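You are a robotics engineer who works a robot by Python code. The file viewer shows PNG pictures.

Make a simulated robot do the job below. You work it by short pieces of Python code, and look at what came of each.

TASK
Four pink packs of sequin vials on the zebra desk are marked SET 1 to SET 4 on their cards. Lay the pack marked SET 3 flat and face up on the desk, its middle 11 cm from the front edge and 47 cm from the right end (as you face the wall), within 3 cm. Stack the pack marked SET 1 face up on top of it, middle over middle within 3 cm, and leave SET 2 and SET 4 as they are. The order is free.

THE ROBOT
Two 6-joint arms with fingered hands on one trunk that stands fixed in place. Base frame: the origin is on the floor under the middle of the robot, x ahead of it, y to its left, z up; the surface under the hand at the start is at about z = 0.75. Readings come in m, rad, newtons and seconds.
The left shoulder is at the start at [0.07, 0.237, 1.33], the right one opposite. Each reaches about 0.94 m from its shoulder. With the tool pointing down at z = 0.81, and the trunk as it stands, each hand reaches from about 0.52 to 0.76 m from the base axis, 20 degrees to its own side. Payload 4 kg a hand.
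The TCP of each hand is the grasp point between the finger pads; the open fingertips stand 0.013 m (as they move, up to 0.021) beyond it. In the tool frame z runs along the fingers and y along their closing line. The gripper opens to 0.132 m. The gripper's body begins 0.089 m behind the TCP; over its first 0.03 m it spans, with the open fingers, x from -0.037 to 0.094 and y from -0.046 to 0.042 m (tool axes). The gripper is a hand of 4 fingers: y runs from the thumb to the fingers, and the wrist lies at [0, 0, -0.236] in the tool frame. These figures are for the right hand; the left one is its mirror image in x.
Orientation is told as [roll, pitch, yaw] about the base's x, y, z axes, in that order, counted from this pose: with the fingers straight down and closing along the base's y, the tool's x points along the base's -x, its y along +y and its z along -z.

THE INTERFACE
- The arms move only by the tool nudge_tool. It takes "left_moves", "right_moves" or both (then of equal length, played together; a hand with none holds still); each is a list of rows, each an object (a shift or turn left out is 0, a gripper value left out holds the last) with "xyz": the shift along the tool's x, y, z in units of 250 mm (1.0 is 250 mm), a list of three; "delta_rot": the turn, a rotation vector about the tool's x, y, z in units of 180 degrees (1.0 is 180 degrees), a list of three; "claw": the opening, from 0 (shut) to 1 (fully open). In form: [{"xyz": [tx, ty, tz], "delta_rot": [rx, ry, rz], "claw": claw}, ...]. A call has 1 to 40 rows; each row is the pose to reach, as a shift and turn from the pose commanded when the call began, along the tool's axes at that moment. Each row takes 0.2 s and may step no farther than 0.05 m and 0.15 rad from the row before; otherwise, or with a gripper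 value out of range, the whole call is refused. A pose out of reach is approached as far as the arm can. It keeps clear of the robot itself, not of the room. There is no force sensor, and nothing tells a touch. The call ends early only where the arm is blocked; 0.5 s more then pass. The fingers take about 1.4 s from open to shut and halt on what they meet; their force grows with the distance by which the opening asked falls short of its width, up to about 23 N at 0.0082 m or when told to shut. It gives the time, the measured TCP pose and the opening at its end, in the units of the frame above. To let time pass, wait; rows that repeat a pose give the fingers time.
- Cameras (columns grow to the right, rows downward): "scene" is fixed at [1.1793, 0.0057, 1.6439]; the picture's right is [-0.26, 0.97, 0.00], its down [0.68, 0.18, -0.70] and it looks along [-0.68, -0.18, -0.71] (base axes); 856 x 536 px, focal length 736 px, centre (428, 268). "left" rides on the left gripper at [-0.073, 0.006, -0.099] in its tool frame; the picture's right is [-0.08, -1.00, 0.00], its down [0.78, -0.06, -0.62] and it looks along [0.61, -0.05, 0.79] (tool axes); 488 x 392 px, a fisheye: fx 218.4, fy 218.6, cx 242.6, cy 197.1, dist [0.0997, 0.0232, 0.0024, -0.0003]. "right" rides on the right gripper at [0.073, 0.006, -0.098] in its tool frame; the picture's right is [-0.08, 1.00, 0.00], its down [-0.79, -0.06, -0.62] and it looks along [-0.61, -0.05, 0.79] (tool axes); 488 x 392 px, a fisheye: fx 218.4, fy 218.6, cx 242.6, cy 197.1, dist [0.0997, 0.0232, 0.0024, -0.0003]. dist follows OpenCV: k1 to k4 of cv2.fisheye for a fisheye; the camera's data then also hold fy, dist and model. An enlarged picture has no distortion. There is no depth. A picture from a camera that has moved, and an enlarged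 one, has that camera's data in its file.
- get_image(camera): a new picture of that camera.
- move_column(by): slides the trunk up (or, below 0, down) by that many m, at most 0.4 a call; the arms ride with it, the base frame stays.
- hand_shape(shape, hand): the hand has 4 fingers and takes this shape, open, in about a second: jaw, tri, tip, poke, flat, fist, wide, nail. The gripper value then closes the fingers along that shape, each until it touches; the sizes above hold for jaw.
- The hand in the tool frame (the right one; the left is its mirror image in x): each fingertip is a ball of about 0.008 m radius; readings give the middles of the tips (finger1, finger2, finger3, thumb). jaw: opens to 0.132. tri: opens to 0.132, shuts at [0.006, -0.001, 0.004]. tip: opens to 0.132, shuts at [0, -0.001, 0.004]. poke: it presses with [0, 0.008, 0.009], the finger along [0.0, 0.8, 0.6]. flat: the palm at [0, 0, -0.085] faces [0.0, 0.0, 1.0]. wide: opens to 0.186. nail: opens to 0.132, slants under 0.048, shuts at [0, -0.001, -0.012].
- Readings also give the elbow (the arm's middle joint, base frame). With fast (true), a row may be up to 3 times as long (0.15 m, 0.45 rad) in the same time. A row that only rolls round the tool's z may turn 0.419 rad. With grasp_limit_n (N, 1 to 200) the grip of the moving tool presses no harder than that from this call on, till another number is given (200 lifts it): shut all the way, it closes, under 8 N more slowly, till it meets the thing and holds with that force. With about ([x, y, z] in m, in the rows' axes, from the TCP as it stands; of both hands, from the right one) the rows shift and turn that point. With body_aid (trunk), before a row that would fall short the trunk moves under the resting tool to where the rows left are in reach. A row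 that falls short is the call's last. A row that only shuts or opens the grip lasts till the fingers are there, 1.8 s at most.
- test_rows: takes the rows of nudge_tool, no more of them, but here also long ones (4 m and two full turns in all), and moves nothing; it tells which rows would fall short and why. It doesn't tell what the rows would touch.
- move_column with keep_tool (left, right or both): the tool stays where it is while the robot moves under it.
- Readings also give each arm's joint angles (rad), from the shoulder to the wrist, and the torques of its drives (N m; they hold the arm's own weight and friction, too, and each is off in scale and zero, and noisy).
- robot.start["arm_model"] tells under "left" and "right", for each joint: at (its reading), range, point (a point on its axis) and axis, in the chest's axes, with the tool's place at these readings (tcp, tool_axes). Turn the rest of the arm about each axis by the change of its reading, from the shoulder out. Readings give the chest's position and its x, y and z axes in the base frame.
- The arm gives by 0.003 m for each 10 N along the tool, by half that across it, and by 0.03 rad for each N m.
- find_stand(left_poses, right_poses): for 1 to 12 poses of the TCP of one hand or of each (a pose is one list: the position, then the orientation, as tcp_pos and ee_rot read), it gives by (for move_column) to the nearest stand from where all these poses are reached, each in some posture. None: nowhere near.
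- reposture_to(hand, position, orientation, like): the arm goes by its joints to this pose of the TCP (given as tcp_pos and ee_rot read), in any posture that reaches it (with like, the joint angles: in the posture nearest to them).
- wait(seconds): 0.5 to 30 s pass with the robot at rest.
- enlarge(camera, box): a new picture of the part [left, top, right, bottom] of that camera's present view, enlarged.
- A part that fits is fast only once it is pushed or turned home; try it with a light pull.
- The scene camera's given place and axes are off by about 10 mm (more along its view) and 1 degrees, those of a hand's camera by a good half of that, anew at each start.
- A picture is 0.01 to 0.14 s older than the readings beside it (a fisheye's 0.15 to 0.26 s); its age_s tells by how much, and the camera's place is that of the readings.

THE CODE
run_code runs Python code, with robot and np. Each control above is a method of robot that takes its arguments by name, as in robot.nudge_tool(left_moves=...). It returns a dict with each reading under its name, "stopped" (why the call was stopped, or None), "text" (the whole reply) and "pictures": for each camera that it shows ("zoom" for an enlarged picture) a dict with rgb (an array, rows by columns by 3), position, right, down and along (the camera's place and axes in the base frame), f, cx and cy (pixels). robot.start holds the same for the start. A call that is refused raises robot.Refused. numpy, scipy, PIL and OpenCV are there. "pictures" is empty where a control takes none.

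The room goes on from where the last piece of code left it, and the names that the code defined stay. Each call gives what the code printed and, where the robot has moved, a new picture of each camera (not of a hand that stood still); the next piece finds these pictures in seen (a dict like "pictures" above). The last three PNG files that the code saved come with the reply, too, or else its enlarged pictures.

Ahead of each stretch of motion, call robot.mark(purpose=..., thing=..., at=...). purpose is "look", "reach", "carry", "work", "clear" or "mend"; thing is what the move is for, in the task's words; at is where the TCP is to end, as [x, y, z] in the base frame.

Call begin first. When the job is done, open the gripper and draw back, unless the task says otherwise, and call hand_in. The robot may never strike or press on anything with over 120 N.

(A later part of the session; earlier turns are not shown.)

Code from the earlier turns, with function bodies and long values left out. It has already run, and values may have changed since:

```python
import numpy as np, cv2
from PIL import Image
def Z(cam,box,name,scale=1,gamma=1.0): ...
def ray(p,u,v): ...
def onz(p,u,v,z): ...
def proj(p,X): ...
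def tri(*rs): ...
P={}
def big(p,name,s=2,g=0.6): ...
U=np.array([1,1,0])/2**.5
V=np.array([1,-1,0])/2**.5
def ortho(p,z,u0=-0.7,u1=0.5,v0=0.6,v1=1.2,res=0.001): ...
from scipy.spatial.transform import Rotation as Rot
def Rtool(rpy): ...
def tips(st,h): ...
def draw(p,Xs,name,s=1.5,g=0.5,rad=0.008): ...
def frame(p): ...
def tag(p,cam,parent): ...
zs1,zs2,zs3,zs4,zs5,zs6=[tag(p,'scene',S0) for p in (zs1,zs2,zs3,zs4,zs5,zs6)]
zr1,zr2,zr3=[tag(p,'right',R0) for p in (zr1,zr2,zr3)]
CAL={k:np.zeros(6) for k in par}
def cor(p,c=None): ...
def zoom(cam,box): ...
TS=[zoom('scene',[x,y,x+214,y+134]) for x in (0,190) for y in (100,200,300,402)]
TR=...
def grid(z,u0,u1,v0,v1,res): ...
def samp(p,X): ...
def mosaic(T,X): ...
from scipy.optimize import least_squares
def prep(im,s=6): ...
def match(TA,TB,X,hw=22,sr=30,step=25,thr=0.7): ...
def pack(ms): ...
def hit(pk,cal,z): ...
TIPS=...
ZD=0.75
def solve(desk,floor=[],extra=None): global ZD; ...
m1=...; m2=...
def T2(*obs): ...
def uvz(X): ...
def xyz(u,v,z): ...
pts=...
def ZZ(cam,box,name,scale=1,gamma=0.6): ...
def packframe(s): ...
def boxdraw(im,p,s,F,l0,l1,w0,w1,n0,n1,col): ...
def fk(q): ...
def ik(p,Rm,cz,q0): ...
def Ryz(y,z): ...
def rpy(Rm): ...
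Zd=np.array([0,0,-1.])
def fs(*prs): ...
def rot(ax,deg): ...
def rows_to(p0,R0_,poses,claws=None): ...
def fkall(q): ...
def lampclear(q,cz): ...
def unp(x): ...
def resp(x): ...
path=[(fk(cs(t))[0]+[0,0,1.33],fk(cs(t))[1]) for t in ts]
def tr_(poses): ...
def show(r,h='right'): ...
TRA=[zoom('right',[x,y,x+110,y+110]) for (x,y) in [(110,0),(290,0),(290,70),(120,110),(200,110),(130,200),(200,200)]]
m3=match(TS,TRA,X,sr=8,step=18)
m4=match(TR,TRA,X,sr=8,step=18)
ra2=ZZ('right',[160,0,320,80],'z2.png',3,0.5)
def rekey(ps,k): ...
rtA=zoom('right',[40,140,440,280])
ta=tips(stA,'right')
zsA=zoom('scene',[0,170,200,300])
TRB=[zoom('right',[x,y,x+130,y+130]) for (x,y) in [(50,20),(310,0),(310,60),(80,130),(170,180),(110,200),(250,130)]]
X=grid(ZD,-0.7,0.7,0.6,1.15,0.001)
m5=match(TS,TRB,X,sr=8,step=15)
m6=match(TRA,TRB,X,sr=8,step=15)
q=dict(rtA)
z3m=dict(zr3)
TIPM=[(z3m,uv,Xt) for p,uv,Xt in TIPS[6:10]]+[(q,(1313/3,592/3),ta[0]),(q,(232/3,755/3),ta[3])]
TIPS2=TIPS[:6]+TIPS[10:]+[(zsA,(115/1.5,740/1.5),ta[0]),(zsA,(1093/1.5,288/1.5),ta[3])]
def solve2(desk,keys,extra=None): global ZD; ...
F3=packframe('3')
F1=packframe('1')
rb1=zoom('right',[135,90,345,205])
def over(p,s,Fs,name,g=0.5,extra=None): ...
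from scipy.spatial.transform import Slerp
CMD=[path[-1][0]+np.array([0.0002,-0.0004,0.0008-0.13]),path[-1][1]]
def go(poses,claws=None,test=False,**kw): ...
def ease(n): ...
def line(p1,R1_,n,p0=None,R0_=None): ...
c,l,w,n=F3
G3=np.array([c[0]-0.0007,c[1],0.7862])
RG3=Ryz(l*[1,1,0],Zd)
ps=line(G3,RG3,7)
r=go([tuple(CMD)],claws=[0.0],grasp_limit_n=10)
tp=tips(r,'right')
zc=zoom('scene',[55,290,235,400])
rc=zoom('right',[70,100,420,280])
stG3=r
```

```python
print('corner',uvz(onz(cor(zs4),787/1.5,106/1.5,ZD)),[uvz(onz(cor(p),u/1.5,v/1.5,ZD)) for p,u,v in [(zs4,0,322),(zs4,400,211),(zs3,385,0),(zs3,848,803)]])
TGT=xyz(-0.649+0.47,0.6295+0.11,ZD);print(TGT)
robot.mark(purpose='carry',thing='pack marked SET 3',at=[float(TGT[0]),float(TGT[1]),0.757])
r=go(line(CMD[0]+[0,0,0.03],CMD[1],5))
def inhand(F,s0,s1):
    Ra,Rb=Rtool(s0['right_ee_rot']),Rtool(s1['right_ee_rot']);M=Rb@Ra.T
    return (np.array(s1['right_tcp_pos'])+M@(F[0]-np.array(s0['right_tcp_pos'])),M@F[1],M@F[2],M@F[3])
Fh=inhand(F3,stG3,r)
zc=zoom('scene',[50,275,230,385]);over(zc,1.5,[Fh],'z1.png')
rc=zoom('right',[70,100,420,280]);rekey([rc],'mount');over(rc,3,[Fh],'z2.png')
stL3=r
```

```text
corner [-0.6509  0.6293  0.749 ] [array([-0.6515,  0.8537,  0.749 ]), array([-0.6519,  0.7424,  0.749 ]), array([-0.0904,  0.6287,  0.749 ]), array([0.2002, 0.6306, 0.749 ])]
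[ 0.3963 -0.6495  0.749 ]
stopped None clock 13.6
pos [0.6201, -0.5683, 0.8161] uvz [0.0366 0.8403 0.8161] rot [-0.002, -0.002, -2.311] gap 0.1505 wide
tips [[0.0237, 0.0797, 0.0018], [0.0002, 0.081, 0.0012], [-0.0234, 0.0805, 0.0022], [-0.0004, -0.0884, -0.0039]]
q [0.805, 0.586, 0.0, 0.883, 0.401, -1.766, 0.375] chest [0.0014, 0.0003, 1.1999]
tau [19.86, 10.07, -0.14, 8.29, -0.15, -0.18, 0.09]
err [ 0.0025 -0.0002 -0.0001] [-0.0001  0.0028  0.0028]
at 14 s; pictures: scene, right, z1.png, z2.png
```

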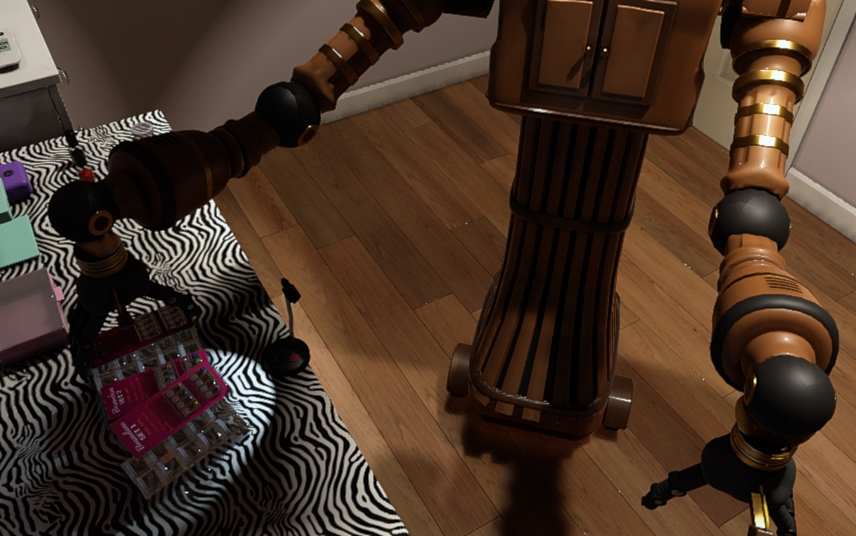

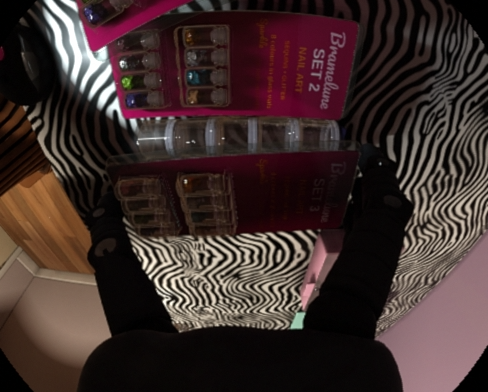

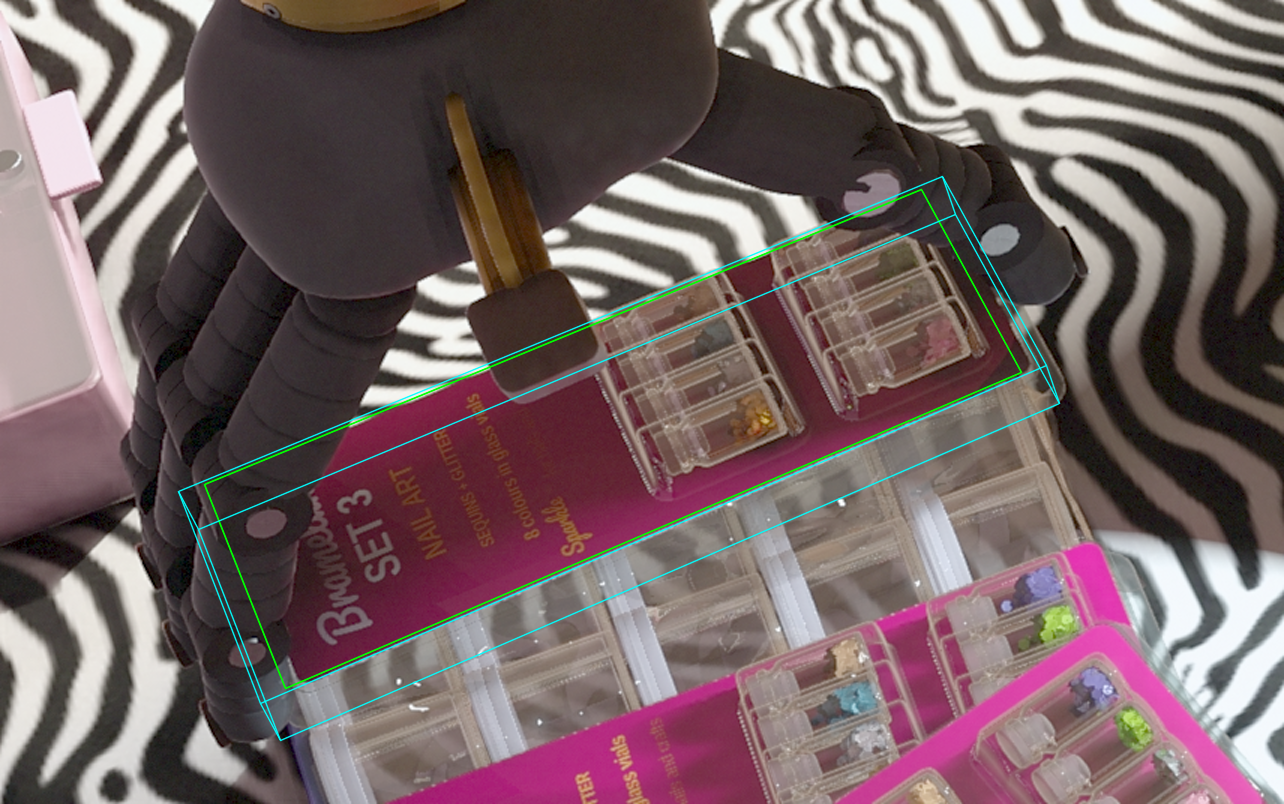

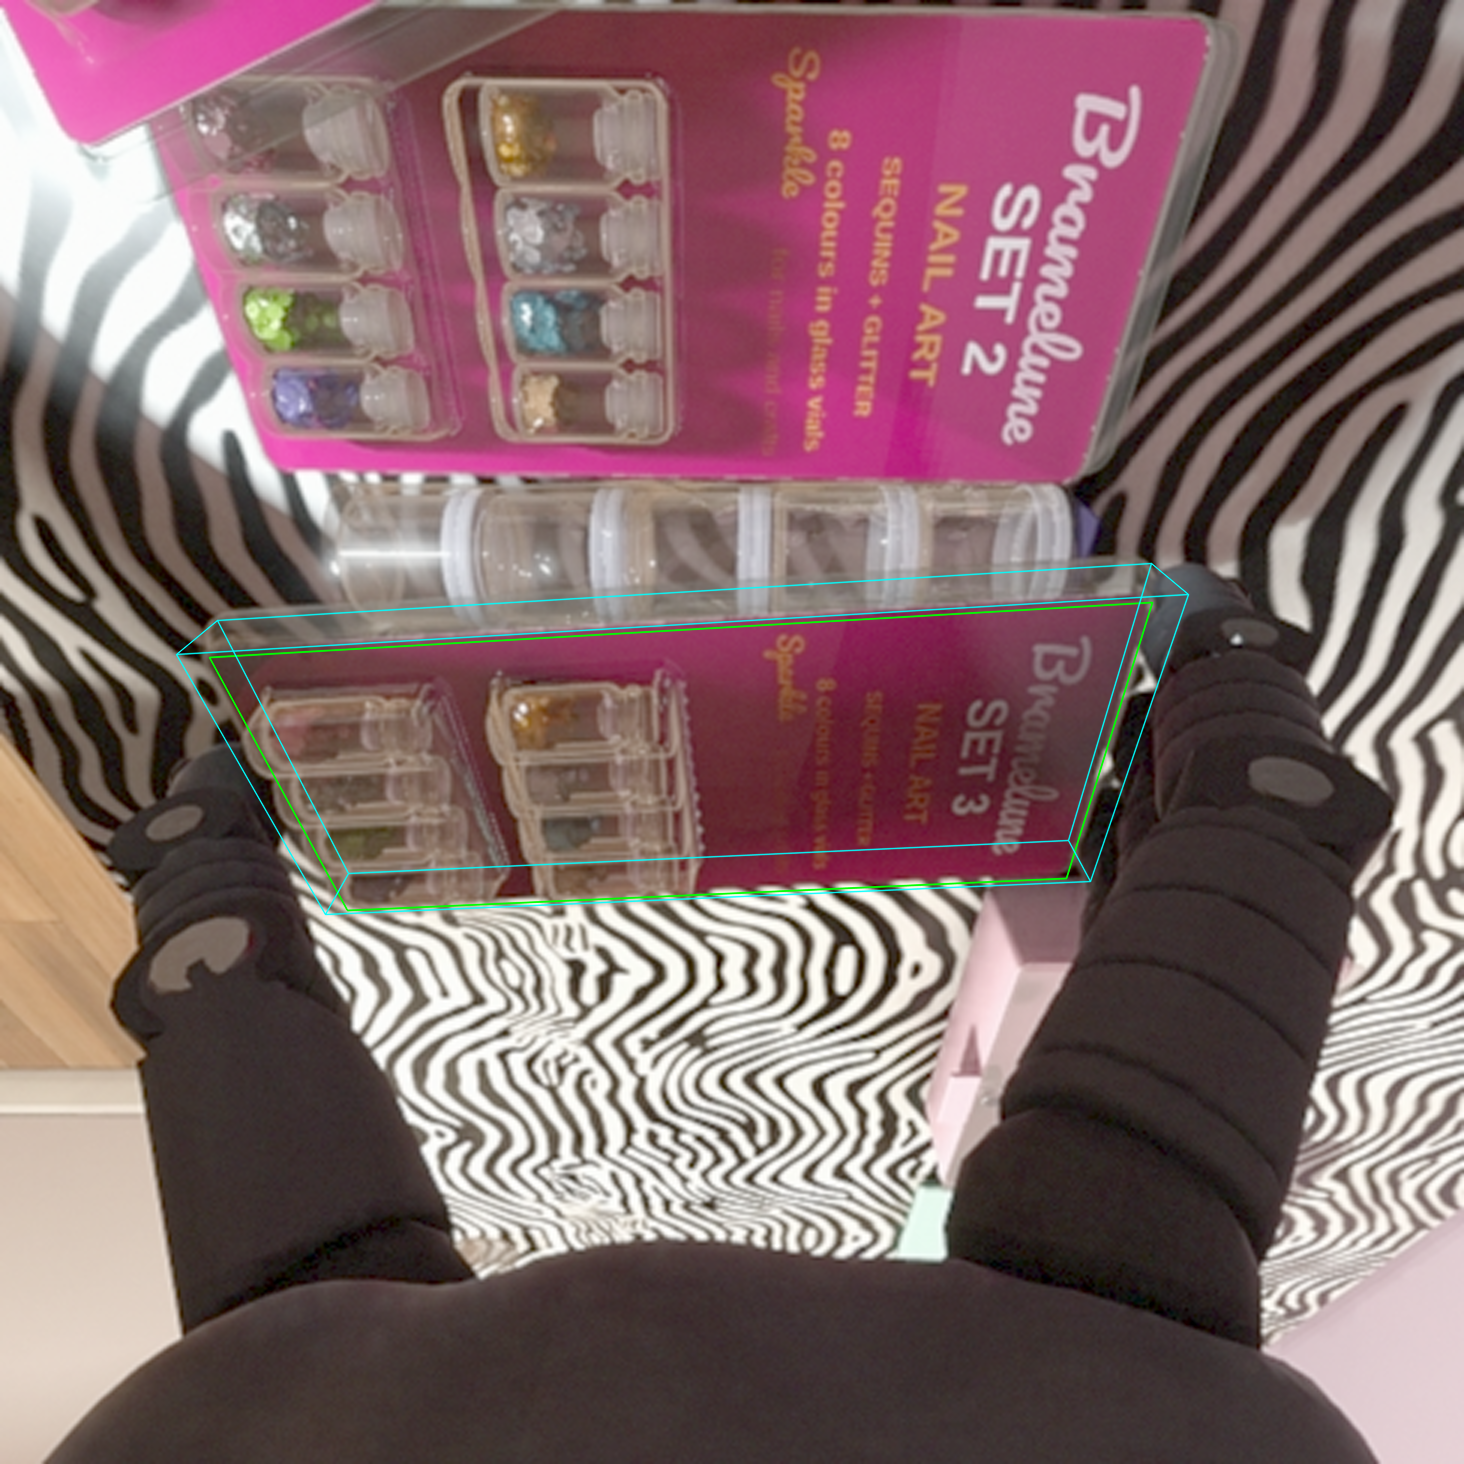

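```python
def bez(ctrl,R0_,R1_,n,r0=0.0,r1=1.0):
    from scipy.special import comb
    ctrl=np.array(ctrl);k=len(ctrl)-1;t=np.linspace(0,1,400)
    C=sum(comb(k,i)*((1-t)**(k-i)*t**i)[:,None]*ctrl[i] for i in range(k+1))
    s=np.r_[0,np.cumsum(np.linalg.norm(np.diff(C,axis=0),axis=1))];s/=s[-1]
    sl=Slerp([0,1],Rot.from_matrix([R0_,R1_]));out=[]
    for e in ease(n):
        out.append((np.array([np.interp(e,s,C[:,j]) for j in range(3)]),sl(float(np.clip((e-r0)/(r1-r0),0,1))).as_matrix()))
    return out
def steps(ps):
    pp=[tuple(CMD)]+ps
    print('max step',max(np.linalg.norm(pp[i+1][0]-pp[i][0]) for i in range(len(ps))),max(Rot.from_matrix(pp[i+1][1]@pp[i][1].T).magnitude() for i in range(len(ps))))
TGT=xyz(-0.181,0.739,0.7495)
PT3=TGT+[0.001,-0.001,0.0098];RT3=Ryz(V,Zd)
a=CMD[0]
ps=bez([a,a+0.4*(PT3-a)*[1,1,0]+[0,0,0.005],PT3+[0,0,0.06],PT3+[0,0,0.03],PT3],CMD[1],RT3,16,0,0.8)
steps(ps);print(np.array([uvz(p) for p,_ in ps]));print(go(ps,test=True))
r=go(ps)
Fh=inhand(F3,stG3,r);print(uvz(Fh[0]))
zc=zoom('scene',[70,205,250,320]);over(zc,1.5,[Fh],'z1.png')
rc=zoom('right',[70,100,420,280]);rekey([rc],'mount');over(rc,3,[Fh],'z2.png')
```

```text
max step 0.02479785612573241 0.00494736540321238
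[[ 0.0323  0.8372  0.8164]
 [ 0.0246  0.8337  0.8168]
 [ 0.0127  0.8283  0.8173]
 [-0.0028  0.8213  0.8177]
 [-0.0211  0.813   0.818 ]
 [-0.0416  0.8037  0.8179]
 [-0.0634  0.7938  0.8173]
 [-0.086   0.7835  0.8158]
 [-0.1084  0.7733  0.8134]
 [-0.13    0.7636  0.8095]
 [-0.1498  0.7546  0.8038]
 [-0.1663  0.7471  0.7952]
 [-0.177   0.7422  0.7831]
 [-0.1806  0.7406  0.7707]
 [-0.181   0.7404  0.7623]
 [-0.181   0.7404  0.7593]]
every row is in reach
right fingertips at the last pose, as now bent (base frame): [[0.471, -0.692, 0.757], [0.455, -0.709, 0.758], [0.438, -0.725, 0.757], [0.335, -0.59, 0.763]]
stopped None clock 17.0
pos [0.3993, -0.6514, 0.7602] uvz [-0.1783  0.743   0.7602] rot [-0.001, 0.001, -2.351] gap 0.1498 wide
tips [[0.0231, 0.0787, 0.0017], [0.0002, 0.081, 0.0012], [-0.0234, 0.0805, 0.0022], [-0.0004, -0.0884, -0.0039]]
q [-0.216, 1.271, 0.0, 1.44, 1.302, -1.318, 0.649] chest [0.0011, 0.0001, 1.1999]
tau [7.61, 20.52, -0.05, 2.78, -0.26, -0.08, 0.1]
err [0.0037 0.0001 0.0009] [0.0014 0.     0.0052]
[-0.1798  0.741   0.764 ]
at 17 s; pictures: scene, right, z1.png, z2.png
```

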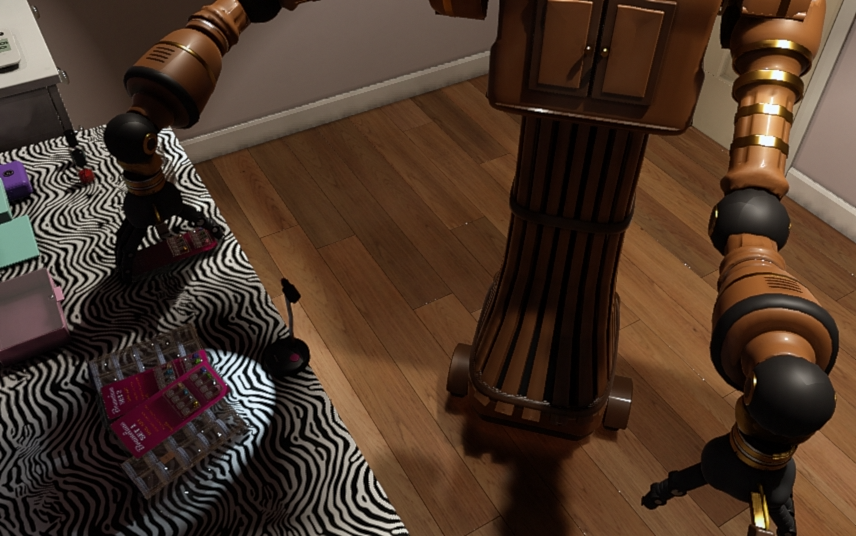

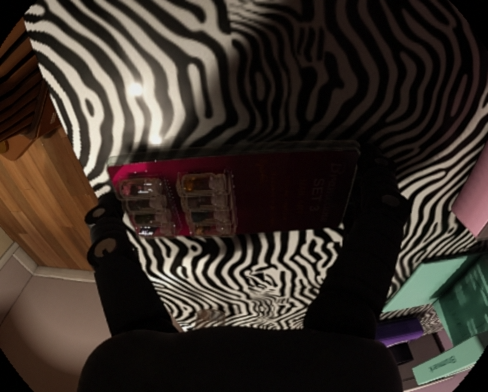

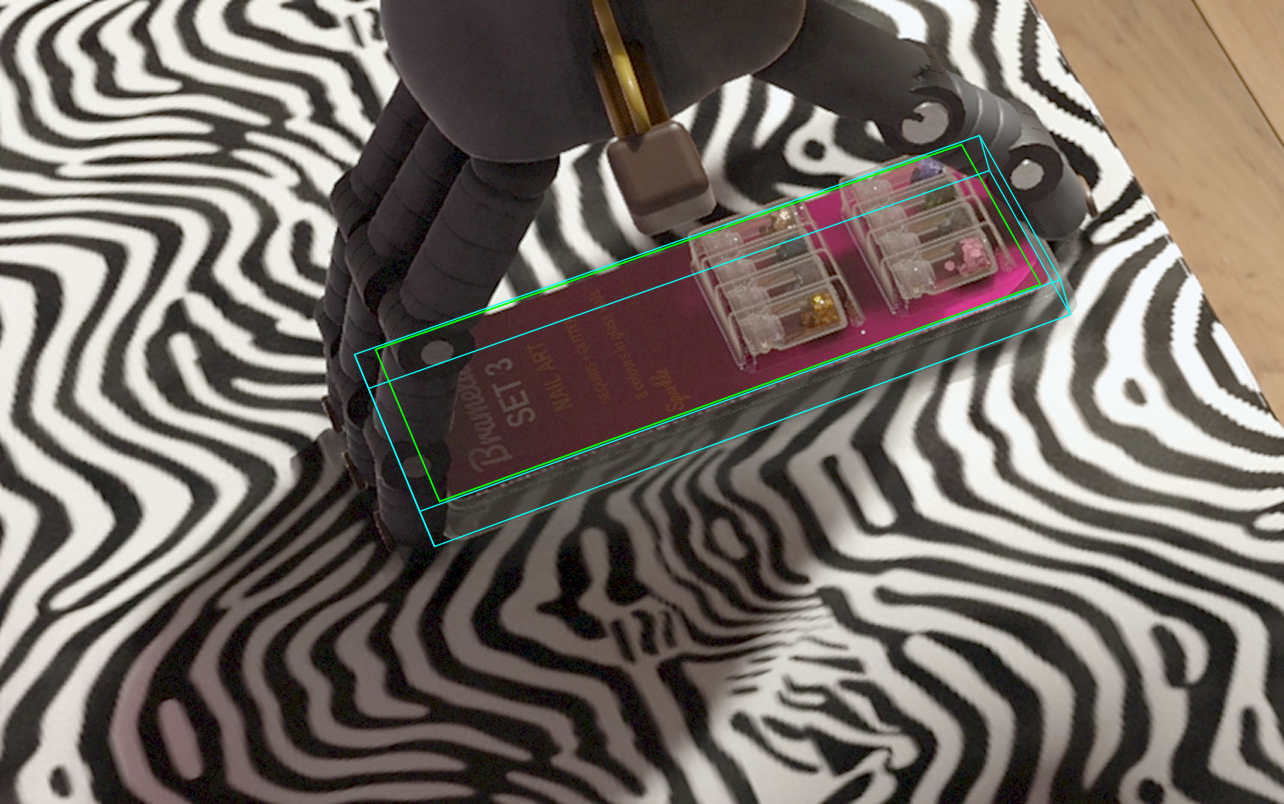

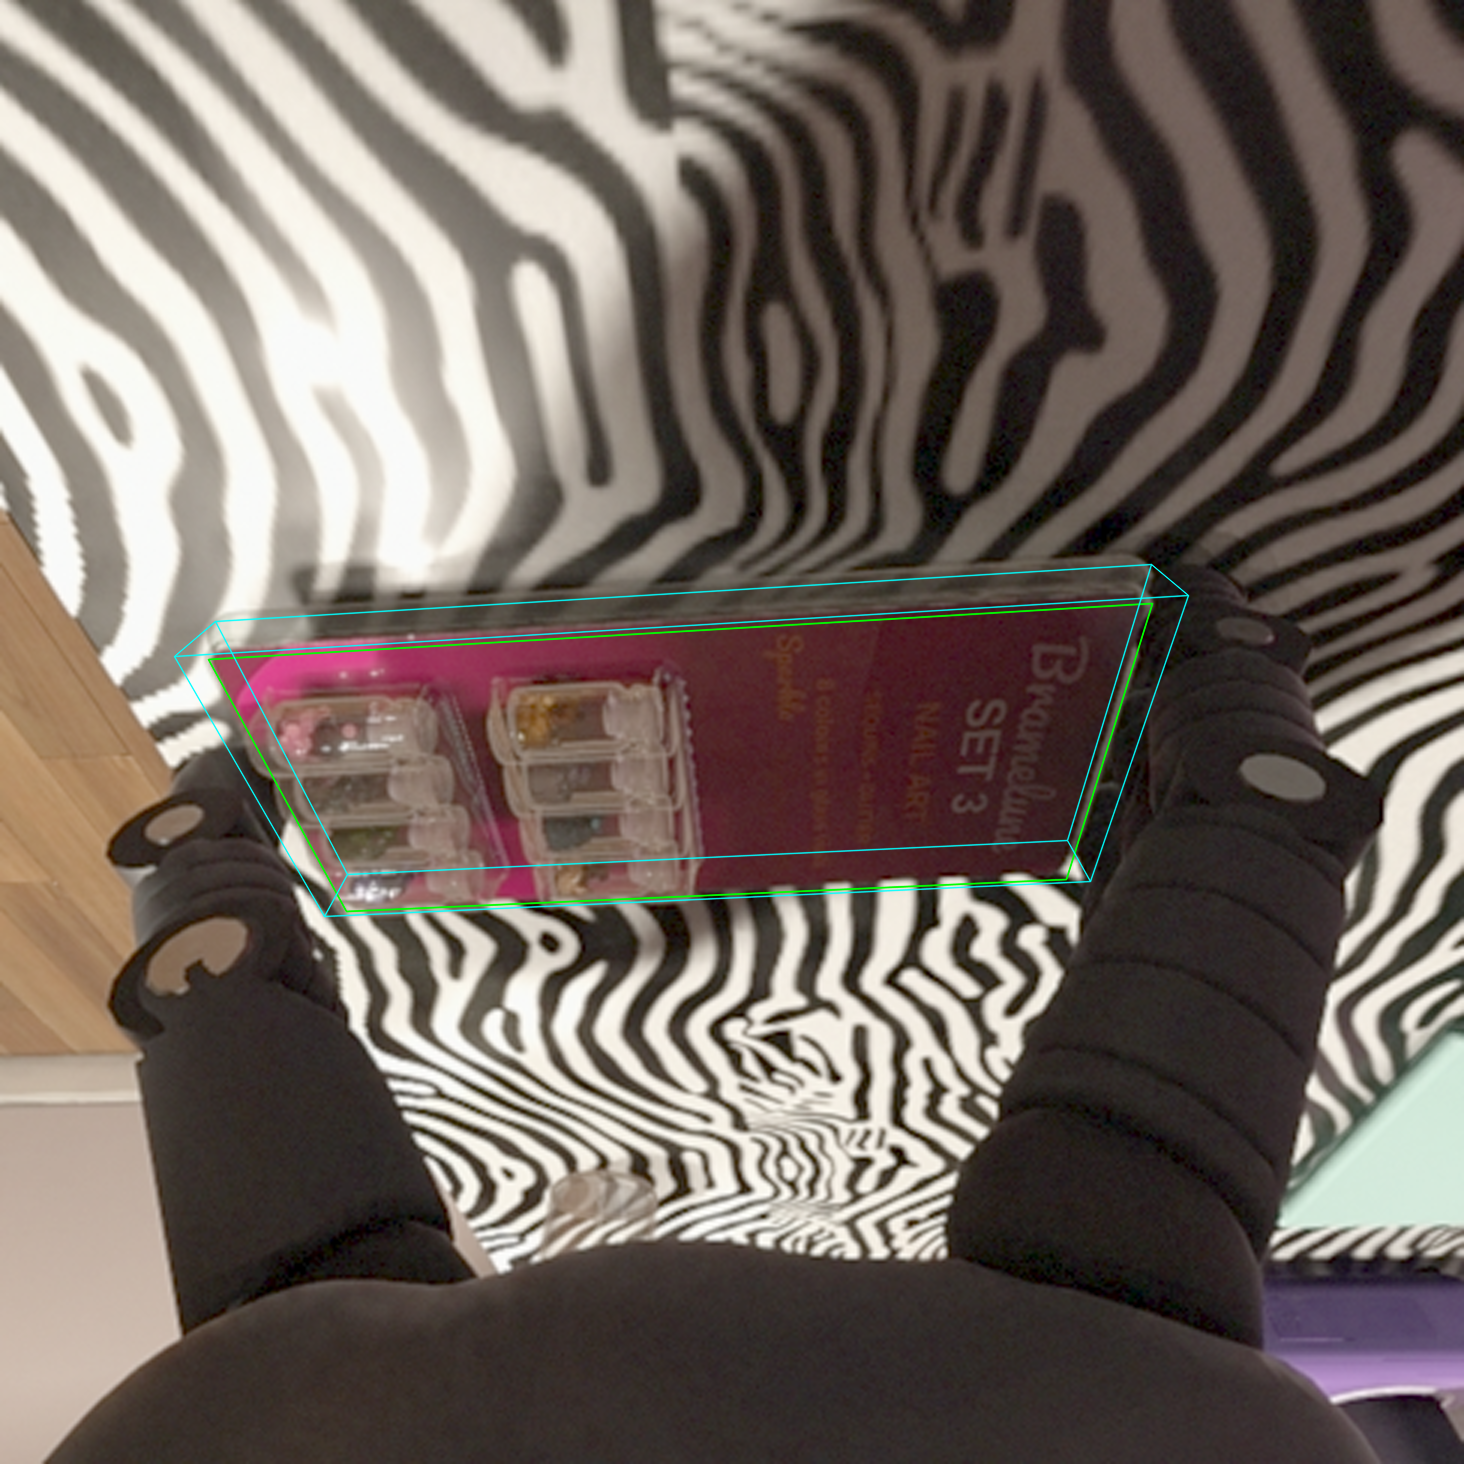

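```python
zc=zoom('scene',[90,350,250,480]);over(zc,1.5,[F1],'z1.png')
c,l,w,n=F1
ang=np.radians(4)
y1=w*np.cos(ang)+n*np.sin(ang);z1=-n*np.cos(ang)+w*np.sin(ang)
RG1=Ryz(y1,z1);print(RG1,rpy(RG1))
G1=c-0.015*l+0.011*n
H1=G1-0.045*RG1[:,2]
OFF=np.array([0.003,-0.0004,0.0])   # measured minus CMD
a=CMD[0]
up=[(a,CMD[1]),(a+[0,0,0.004],CMD[1]),(a+[0,0,0.016],CMD[1]),(a+[0,0,0.034],CMD[1])]
from scipy.special import comb
def bez2(ctrl,R0_,R1_,prof,r0=0,r1=1):
    ctrl=np.array(ctrl);k=len(ctrl)-1;t=np.linspace(0,1,400)
    C=sum(comb(k,i)*((1-t)**(k-i)*t**i)[:,None]*ctrl[i] for i in range(k+1))
    s=np.r_[0,np.cumsum(np.linalg.norm(np.diff(C,axis=0),axis=1))];s/=s[-1]
    sl=Slerp([0,1],Rot.from_matrix([R0_,R1_]));n_=len(prof);out=[]
    for i,e in enumerate(prof):
        f=np.clip((i+1-r0)/(r1-r0),0,1);f=0.65*f+0.35*f*f*(3-2*f)
        out.append((np.array([np.interp(e,s,C[:,j]) for j in range(3)]),sl(float(f)).as_matrix()))
    return out
v_=np.r_[0.25,0.6,0.9,np.ones(13),0.9,0.7,0.5,0.2];prof=np.cumsum(v_)/v_.sum()
ps=bez2([a,a+[0,0,0.11],xyz(-0.12,0.78,0.87),xyz(0.10,0.83,0.885),H1-OFF],CMD[1],RG1,prof,3,20)
steps(ps);q=np.array(r['right_joint angles'])
for p,Rm in ps+[(G1-OFF,RG1)]:
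    q,e,el=ik(p+OFF,Rm,1.2,q);print(np.round(uvz(p),3),np.round(q,2),round(e,4),round(lampclear(q,1.2),3))
print(go(ps+[(G1-OFF,RG1)],test=True))
```

```text
[[-0.8774  0.4657 -0.1148]
 [ 0.4797  0.8499 -0.2183]
 [-0.004  -0.2466 -0.9691]] [-0.2492 -0.004  -0.5003]
max step 0.0254399764730233 0.12897645391225568
[-0.181  0.74   0.766] [-0.24  1.3   0.    1.45  1.33 -1.3   0.66] 0.0 0.222
[-0.18   0.741  0.781] [-0.28  1.37  0.    1.47  1.4  -1.27  0.68] 0.0 0.219
[-0.175  0.744  0.803] [-0.34  1.47  0.    1.49  1.5  -1.23  0.71] 0.0 0.214
[-0.164  0.749  0.825] [-0.19  1.4   0.    1.5   1.41 -1.38  0.63] 0.0 0.203
[-0.146  0.756  0.841] [ 0.02  1.26  0.    1.48  1.25 -1.59  0.53] 0.0 0.19
[-0.124  0.764  0.852] [ 0.19  1.12  0.    1.45  1.09 -1.75  0.41] 0.0 0.174
[-0.101  0.772  0.859] [ 0.33  1.01  0.    1.41  0.94 -1.86  0.26] 0.0 0.159
[-0.077  0.779  0.864] [ 0.45  0.91  0.    1.36  0.8  -1.95  0.11] 0.0 0.144
[-0.053  0.785  0.867] [ 0.54  0.81  0.    1.31  0.66 -2.   -0.05] 0.0 0.131
[-0.028  0.791  0.87 ] [ 0.61  0.74  0.    1.27  0.56 -2.01 -0.2 ] 0.0046 0.12
[-0.003  0.797  0.871] [ 0.68  0.67  0.    1.21  0.45 -2.01 -0.35] 0.0077 0.111
[0.022 0.802 0.872] [ 0.76  0.59  0.    1.13  0.33 -2.01 -0.51] 0.007 0.104
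[0.047 0.806 0.871] [ 0.83  0.52  0.    1.05  0.22 -2.01 -0.65] 0.0024 0.099
[0.072 0.809 0.871] [ 0.88  0.46  0.    0.98  0.13 -1.99 -0.78] 0.0 0.093
[0.097 0.812 0.869] [ 0.94  0.4   0.    0.89  0.06 -1.95 -0.9 ] 0.0 0.085
[0.123 0.814 0.867] [ 1.    0.35  0.    0.8  -0.01 -1.9  -1.  ] 0.0 0.082
[0.145 0.814 0.864] [ 1.05  0.31  0.    0.7  -0.06 -1.85 -1.09] 0.0 0.084
[0.163 0.813 0.86 ] [ 1.08  0.28  0.    0.63 -0.1  -1.8  -1.17] 0.0 0.087
[0.175 0.811 0.857] [ 1.1   0.25  0.    0.59 -0.12 -1.77 -1.24] 0.0 0.086
[0.179 0.81  0.855] [ 1.1   0.24  0.    0.58 -0.13 -1.76 -1.31] 0.0 0.085
[0.169 0.813 0.811] [ 1.09  0.25  0.    0.48 -0.13 -1.65 -1.3 ] 0.0 0.062
right hand would fall short: row 10, 11, 12, 13, 14 (row 10: joint 5 at its end (1 is at the shoulder); short by 0.009 m and 0.035 rad; another posture of the arm reaches the last pose; with body_aid the robot looks for a place from which the rows are in reach)
right fingertips at the last pose, as now bent (base frame): [[0.712, -0.378, 0.79], [0.734, -0.387, 0.791], [0.753, -0.399, 0.79], [0.656, -0.529, 0.837]]
at 17 s; pictures: scene, z1.png
```

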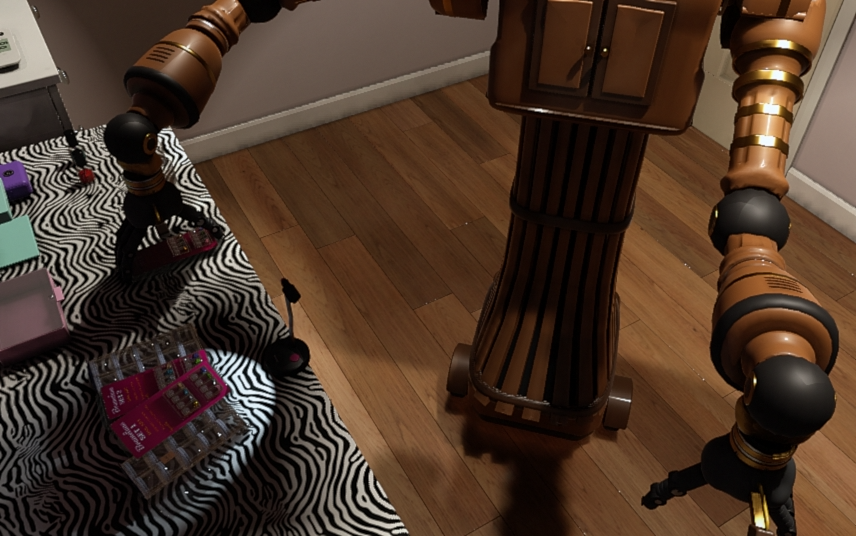

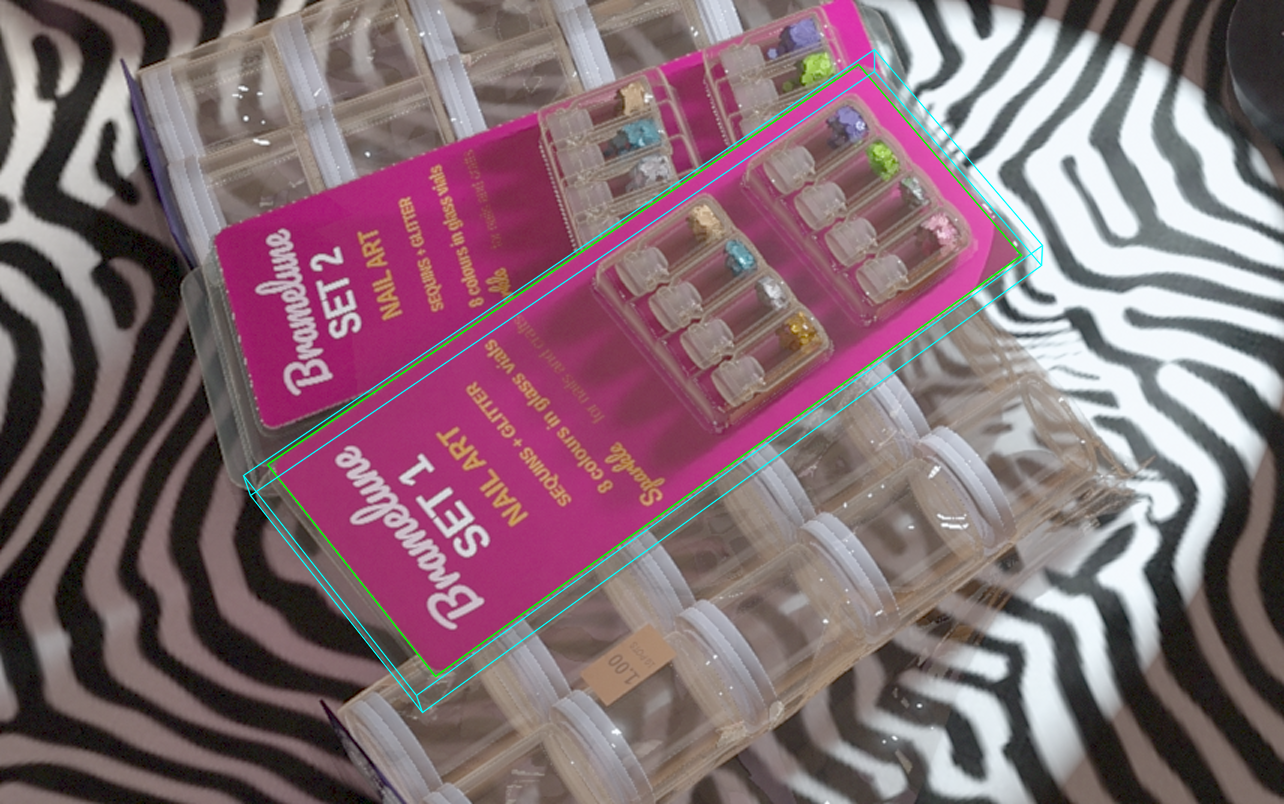

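```python
def leaned(ps,deg,u0=-0.17,u1=0.15):
    out=[]
    for p,Rm in ps:
        f=np.clip((p@U-u0)/(u1-u0),0,1);b=np.sin(np.pi*f)**2
        d=p-np.array([0.3,-0.45,p[2]]);d/=np.linalg.norm(d)
        out.append((p,rot(np.cross(Zd,d),deg*b)@Rm))
    return out
ps=leaned(bez2([a,a+[0,0,0.07],xyz(-0.13,0.77,0.85),xyz(0.11,0.83,0.89),H1-OFF],CMD[1],RG1,prof,3,20),7)
steps(ps);q=np.array(r['right_joint angles'])
for p,Rm in ps:
    q,e,el=ik(p+OFF,Rm,1.2,q);print(np.round(uvz(p),3),np.round(q,2),round(e,4),round(lampclear(q,1.2),3))
t=go(ps,test=True);print(t)
if t.startswith('every'):
    robot.mark(purpose='clear',thing='pack marked SET 3',at=[float(x) for x in a+[0,0,0.04]])
    r=go([tuple(CMD)],claws=[0.95])
    robot.mark(purpose='reach',thing='pack marked SET 1',at=[float(x) for x in G1])
    cl=[0.95]*4+list(np.linspace(0.9,0.42,11))+[0.42]*5
    r=go(ps,claws=cl)
    tp=tips(r,'right');print('tips in pack frame l,w,n\n',(tp-c)@np.c_[l,w,n])
    stH1=r
```

```text
max step 0.02445459703853244 0.13308307000252842
[-0.181  0.741  0.765] [-0.24  1.3   0.    1.45  1.33 -1.3   0.66] 0.0 0.222
[-0.179  0.742  0.78 ] [-0.26  1.35  0.    1.47  1.38 -1.29  0.68] 0.0 0.218
[-0.17   0.745  0.799] [-0.23  1.37  0.    1.48  1.39 -1.32  0.7 ] 0.0 0.21
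[-0.153  0.752  0.816] [-0.07  1.28  0.    1.48  1.28 -1.48  0.62] 0.0 0.195
[-0.133  0.759  0.828] [ 0.08  1.17  0.    1.47  1.15 -1.62  0.53] 0.0 0.178
[-0.111  0.766  0.837] [ 0.19  1.08  0.    1.47  1.02 -1.72  0.42] 0.0 0.161
[-0.089  0.772  0.844] [ 0.29  0.99  0.    1.46  0.91 -1.8   0.3 ] 0.0 0.144
[-0.066  0.778  0.85 ] [ 0.37  0.91  0.    1.45  0.8  -1.85  0.18] 0.0 0.128
[-0.043  0.784  0.854] [ 0.44  0.84  0.    1.43  0.69 -1.89  0.04] 0.0 0.114
[-0.019  0.79   0.858] [ 0.51  0.76  0.    1.39  0.59 -1.92 -0.12] 0.0 0.102
[0.004 0.795 0.862] [ 0.59  0.68  0.    1.34  0.48 -1.95 -0.27] 0.0 0.094
[0.028 0.8   0.864] [ 0.67  0.61  0.    1.26  0.37 -1.97 -0.44] 0.0 0.089
[0.052 0.804 0.866] [ 0.75  0.53  0.    1.17  0.27 -1.98 -0.6 ] 0.0 0.088
[0.076 0.808 0.867] [ 0.83  0.47  0.    1.06  0.16 -1.97 -0.75] 0.0 0.089
[0.101 0.811 0.868] [ 0.92  0.4   0.    0.94  0.07 -1.94 -0.88] 0.0 0.081
[0.125 0.813 0.867] [ 0.99  0.35  0.    0.81 -0.01 -1.9  -1.  ] 0.0 0.081
[0.147 0.813 0.864] [ 1.05  0.31  0.    0.7  -0.06 -1.85 -1.09] 0.0 0.085
[0.164 0.813 0.861] [ 1.09  0.27  0.    0.63 -0.1  -1.8  -1.17] 0.0 0.087
[0.175 0.811 0.857] [ 1.11  0.25  0.    0.58 -0.12 -1.77 -1.24] 0.0 0.086
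[0.179 0.81  0.855] [ 1.1   0.24  0.    0.58 -0.13 -1.76 -1.31] 0.0 0.085
every row is in reach
right fingertips at the last pose, as now bent (base frame): [[0.718, -0.368, 0.834], [0.739, -0.377, 0.834], [0.758, -0.389, 0.834], [0.661, -0.52, 0.881]]
stopped None clock 18.2
pos [0.3992, -0.6517, 0.7605] uvz [-0.1785  0.7431  0.7605] rot [-0.001, 0.0, -2.351] gap 0.1766 wide
tips [[0.0228, 0.0961, -0.0086], [-0.0002, 0.0964, -0.0092], [-0.0234, 0.0973, -0.0092], [0.0011, -0.0981, -0.0118]]
q [-0.218, 1.271, 0.0, 1.44, 1.302, -1.318, 0.651] chest [0.0011, 0.0001, 1.1999]
tau [7.95, 19.84, -0.22, 2.35, -0.21, -0.07, 0.05]
err [ 0.0036 -0.0002  0.0012] [0.0007 0.0007 0.0052]
stopped None clock 22.6
pos [0.7019, -0.4463, 0.8555] uvz [0.1807 0.8119 0.8555] rot [-0.248, -0.001, -0.501] gap 0.0781 wide
tips [[0.0241, 0.0476, 0.0051], [-0.0002, 0.0472, 0.0054], [-0.0225, 0.0471, 0.0051], [0.0003, -0.0493, 0.0043]]
q [1.103, 0.243, 0.0, 0.585, -0.134, -1.765, -1.312] chest [0.0012, 0.0002, 1.1999]
tau [24.76, 2.76, -0.11, 8.57, -0.41, -0.19, 0.08]
err [ 0.0024 -0.0006  0.0006] [ 0.0025  0.0021 -0.0007]
tips in pack frame l,w,n
 [[-0.0395  0.044   0.0547]
 [-0.0152  0.0437  0.0543]
 [ 0.0071  0.0436  0.0545]
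 [-0.0157 -0.0527  0.0486]]
at 23 s; pictures: scene, right
```

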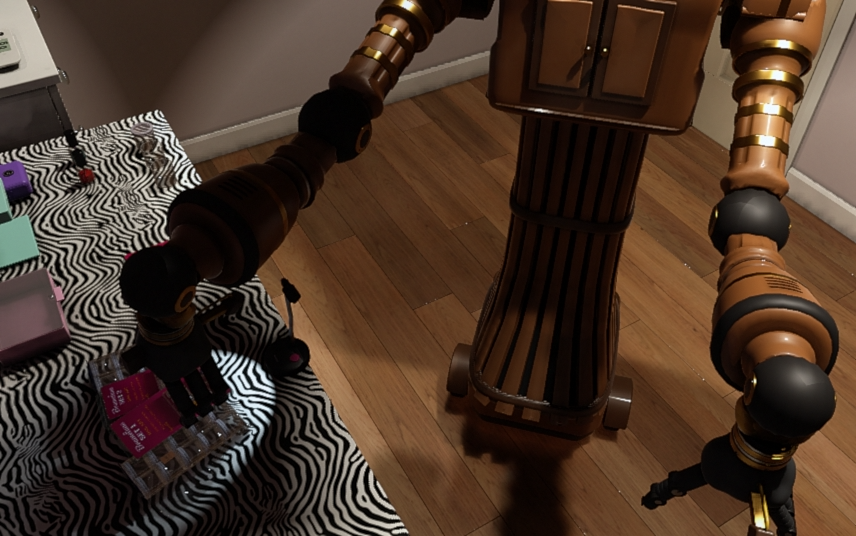

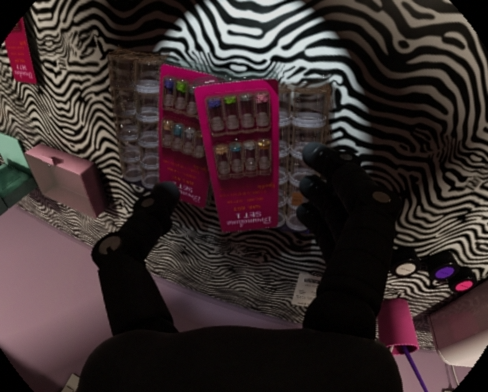

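```python
CAL['C']=CAL['mount'].copy()
TRC=[zoom('right',[x,y,x+130,y+130]) for (x,y) in [(20,30),(110,0),(220,0),(310,10),(340,80),(150,190),(220,190),(60,100)]];rekey(TRC,'C')
X=grid(ZD,-0.7,0.7,0.6,1.15,0.001)
m7=match(TS,TRC,X,sr=8,step=15);m8=match(TR,TRC,X,sr=8,step=15)
print(len(m7),np.median([m[4][2:4] for m in m7],0),len(m8))
solve2([m1,m2,m3,m4,m5,m6,m7,m8],['right','A','B','C'])
for k,ob in pts.items(): P[k]=T2(*ob)[0]
F3=packframe('3');F1=packframe('1');print(F1)
c,l,w,n=F1
rc1=zoom('right',[145,60,345,245]);rekey([rc1],'C')
tp=tips(stH1,'right')
def ex(im):
    for Xt,rr in zip(tp,(.008,.008,.008,.010)):
        q=proj(cor(rc1),Xt)[0]*3;d=(Xt-cor(rc1)['position'])@cor(rc1)['along']
        cv2.circle(im,(int(q[0]),int(q[1])),int(rc1['f']*3*rr/d),(255,255,0),1)
over(rc1,3,[F1],'z1.png',extra=ex)
rc2=ZZ('right',[0,10,90,100],'z2.png',2,0.5);rekey([rc2],'C')
```

```text
232 [-2.8385 -2.0584] 316
scene [0.0068 0.0053 0.0051 0.0083 0.0065 0.0017]
left [-0.0011  0.0023 -0.0004 -0.0057  0.0131  0.0038]
mount [ 0.003  -0.002  -0.0143  0.0051  0.0001 -0.0085]
right [ 0.0033 -0.0017 -0.0133  0.0057  0.0004 -0.0124]
A [ 0.0021 -0.002  -0.0141  0.0059  0.0024 -0.0132]
B [ 0.0031 -0.0012 -0.0143  0.0032  0.001  -0.0124]
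C [ 0.002  -0.0021 -0.0149  0.0045 -0.0068  0.0035]
ZD 0.7488734542872562 0.0006098774584205995 cost 93.7224094681794
desk scene right 181 [0.0002 0.0004]
desk scene left 233 [0.0003 0.0008]
desk scene A 463 [0.0002 0.0005]
desk right A 348 [0.0002 0.0006]
desk scene B 396 [0.0002 0.0006]
desk A B 431 [0.0002 0.0006]
desk scene C 232 [0.0003 0.0008]
desk right C 316 [0.0003 0.0007]
tips [0.2 0.4 2.5 0.8 0.8 1.3 0.4 0.8 0.9 1.  0.9 0.9 0.8 1.4 2.6 2.3 1.5 1.9]
(array([ 0.7091, -0.4659,  0.8008]), array([ 0.8777, -0.4791,  0.0041]), array([ 0.4561,  0.8328, -0.3137]), array([0.1468, 0.2772, 0.9495]))
at 23 s; pictures: z1.png, z2.png
```

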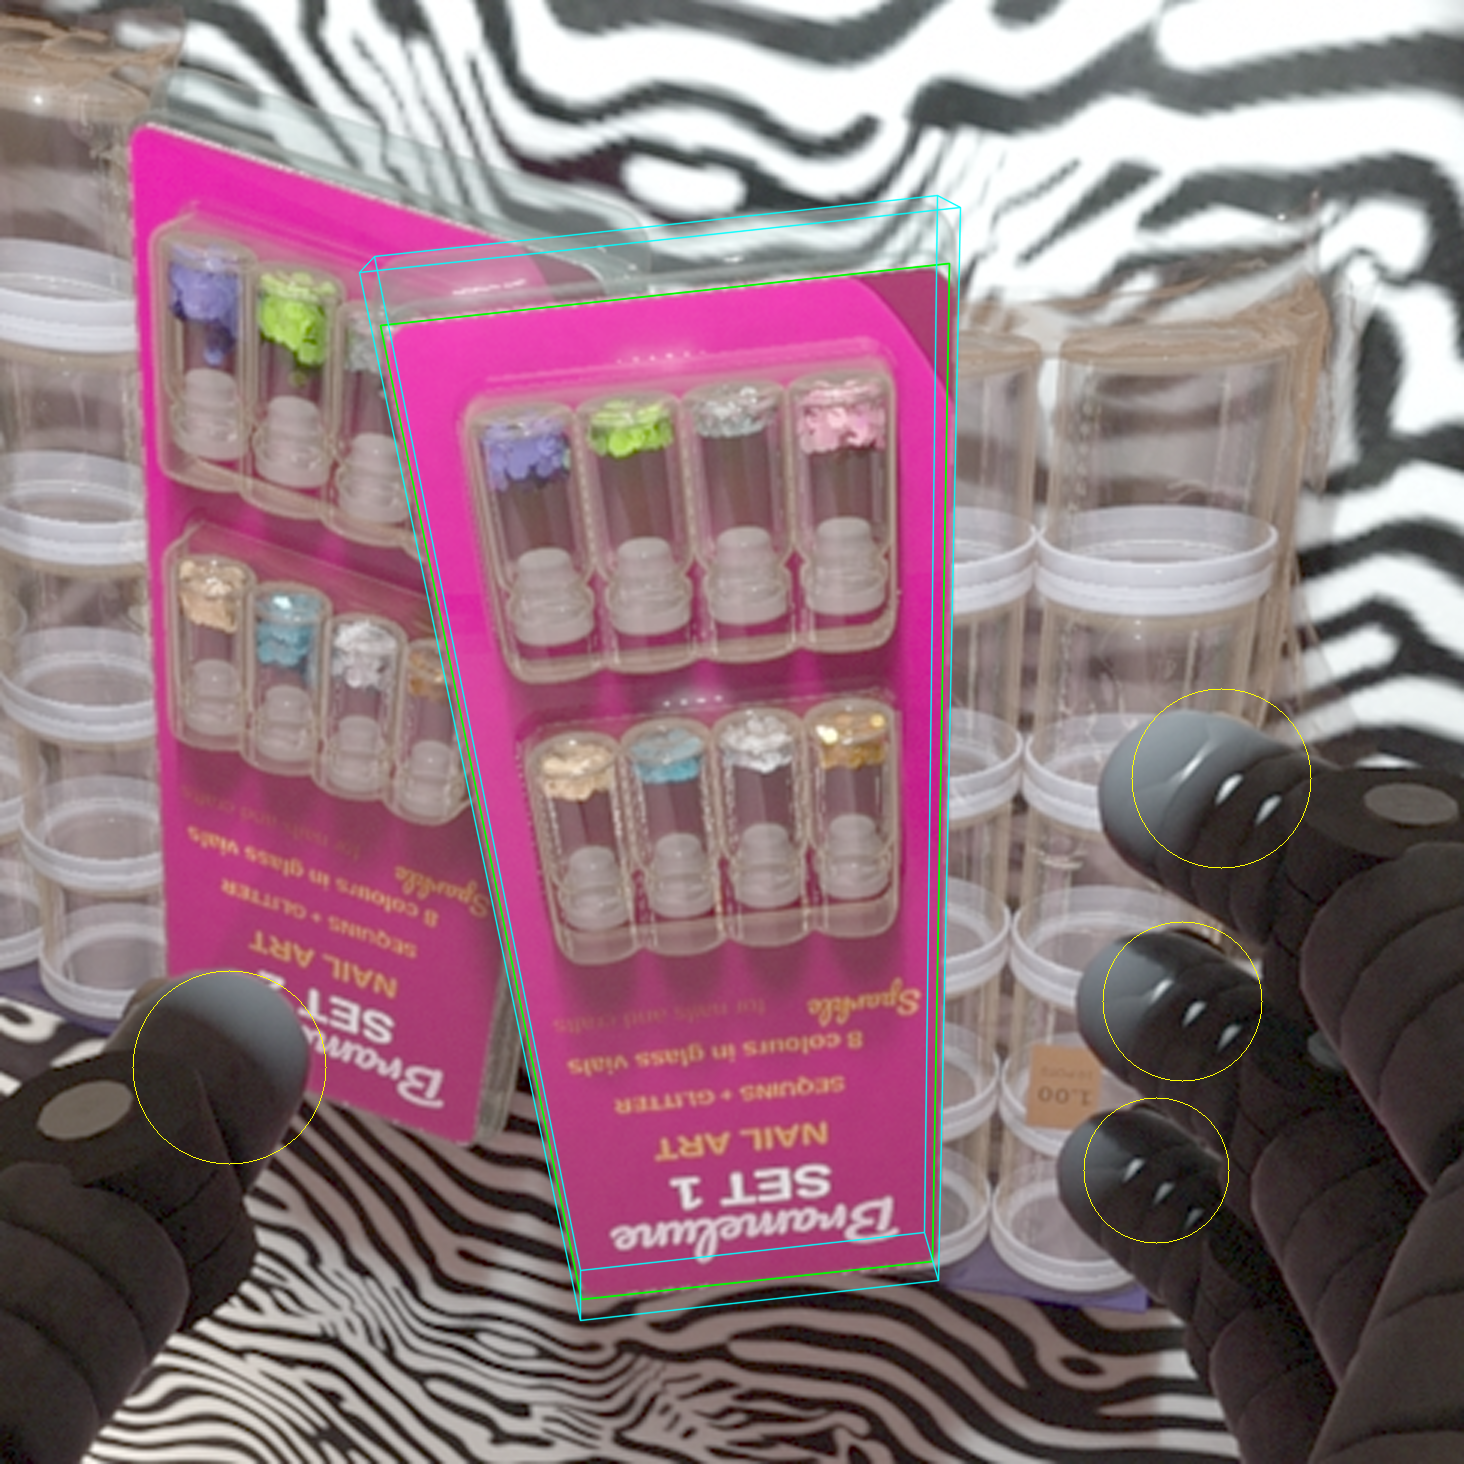

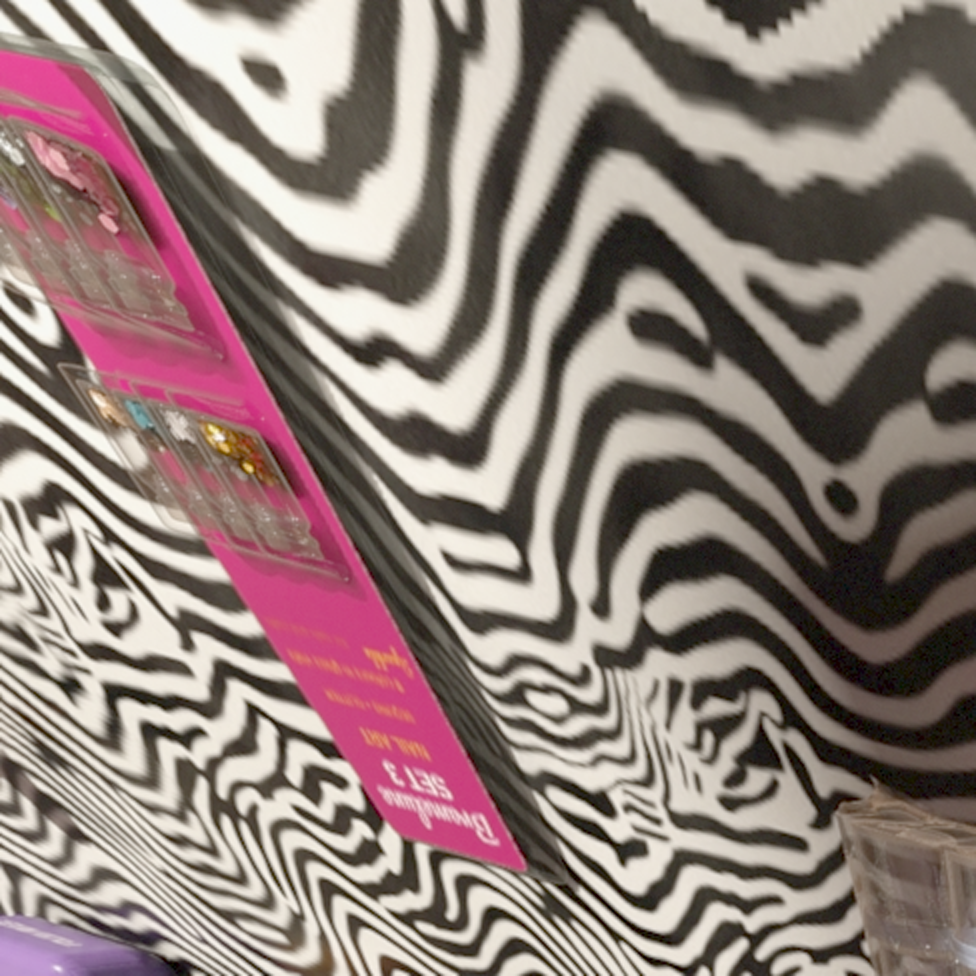

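```python
tpf=(tips(stH1,'right')-c)@np.c_[l,w,n];print(tpf)
d=0.0048*w+(0.0010-tpf[:3,2].mean())*n
ps=line(CMD[0]+d,CMD[1],7)
print(go(ps,test=True))
r=go(ps,claws=[0.405]*7)
tp=tips(r,'right');print('tips in pack frame l,w,n\n',(tp-c)@np.c_[l,w,n],tp[:,2])
rc=zoom('right',[130,60,370,300]);rekey([rc],'C');over(rc,3,[F1],'z1.png')
zc=zoom('scene',[90,340,260,470]);over(zc,1.5,[F1],'z2.png')
```

```text
[[-0.0396  0.0437  0.0547]
 [-0.0153  0.0433  0.0543]
 [ 0.007   0.0432  0.0545]
 [-0.0158 -0.053   0.0485]]
every row is in reach
right fingertips at the last pose, as now bent (base frame): [[0.697, -0.406, 0.786], [0.717, -0.417, 0.786], [0.737, -0.428, 0.787], [0.672, -0.499, 0.811]]
stopped None clock 24.7
pos [0.6967, -0.4546, 0.8067] uvz [0.1712 0.8141 0.8067] rot [-0.236, -0.003, -0.501] gap 0.0746 wide
tips [[0.0224, 0.0453, 0.0047], [-0.0008, 0.0448, 0.0053], [-0.0222, 0.0452, 0.0056], [-0.0004, -0.0462, 0.0046]]
q [1.091, 0.253, 0.0, 0.461, -0.11, -1.627, -1.302] chest [-0.0018, 0.0008, 1.2006]
tau [19.94, 3.45, -0.16, 5.67, -0.43, 0.58, 0.12]
err [0.0029 0.0019 0.0042] [ 0.0121 -0.0054 -0.0007]
tips in pack frame l,w,n
 [[-0.0386  0.0474  0.006 ]
 [-0.0154  0.047   0.0054]
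 [ 0.006   0.0474  0.0051]
 [-0.0159 -0.0438 -0.0015]] [0.7915 0.7911 0.7908 0.813 ]
at 25 s; pictures: scene, right, z1.png, z2.png
```

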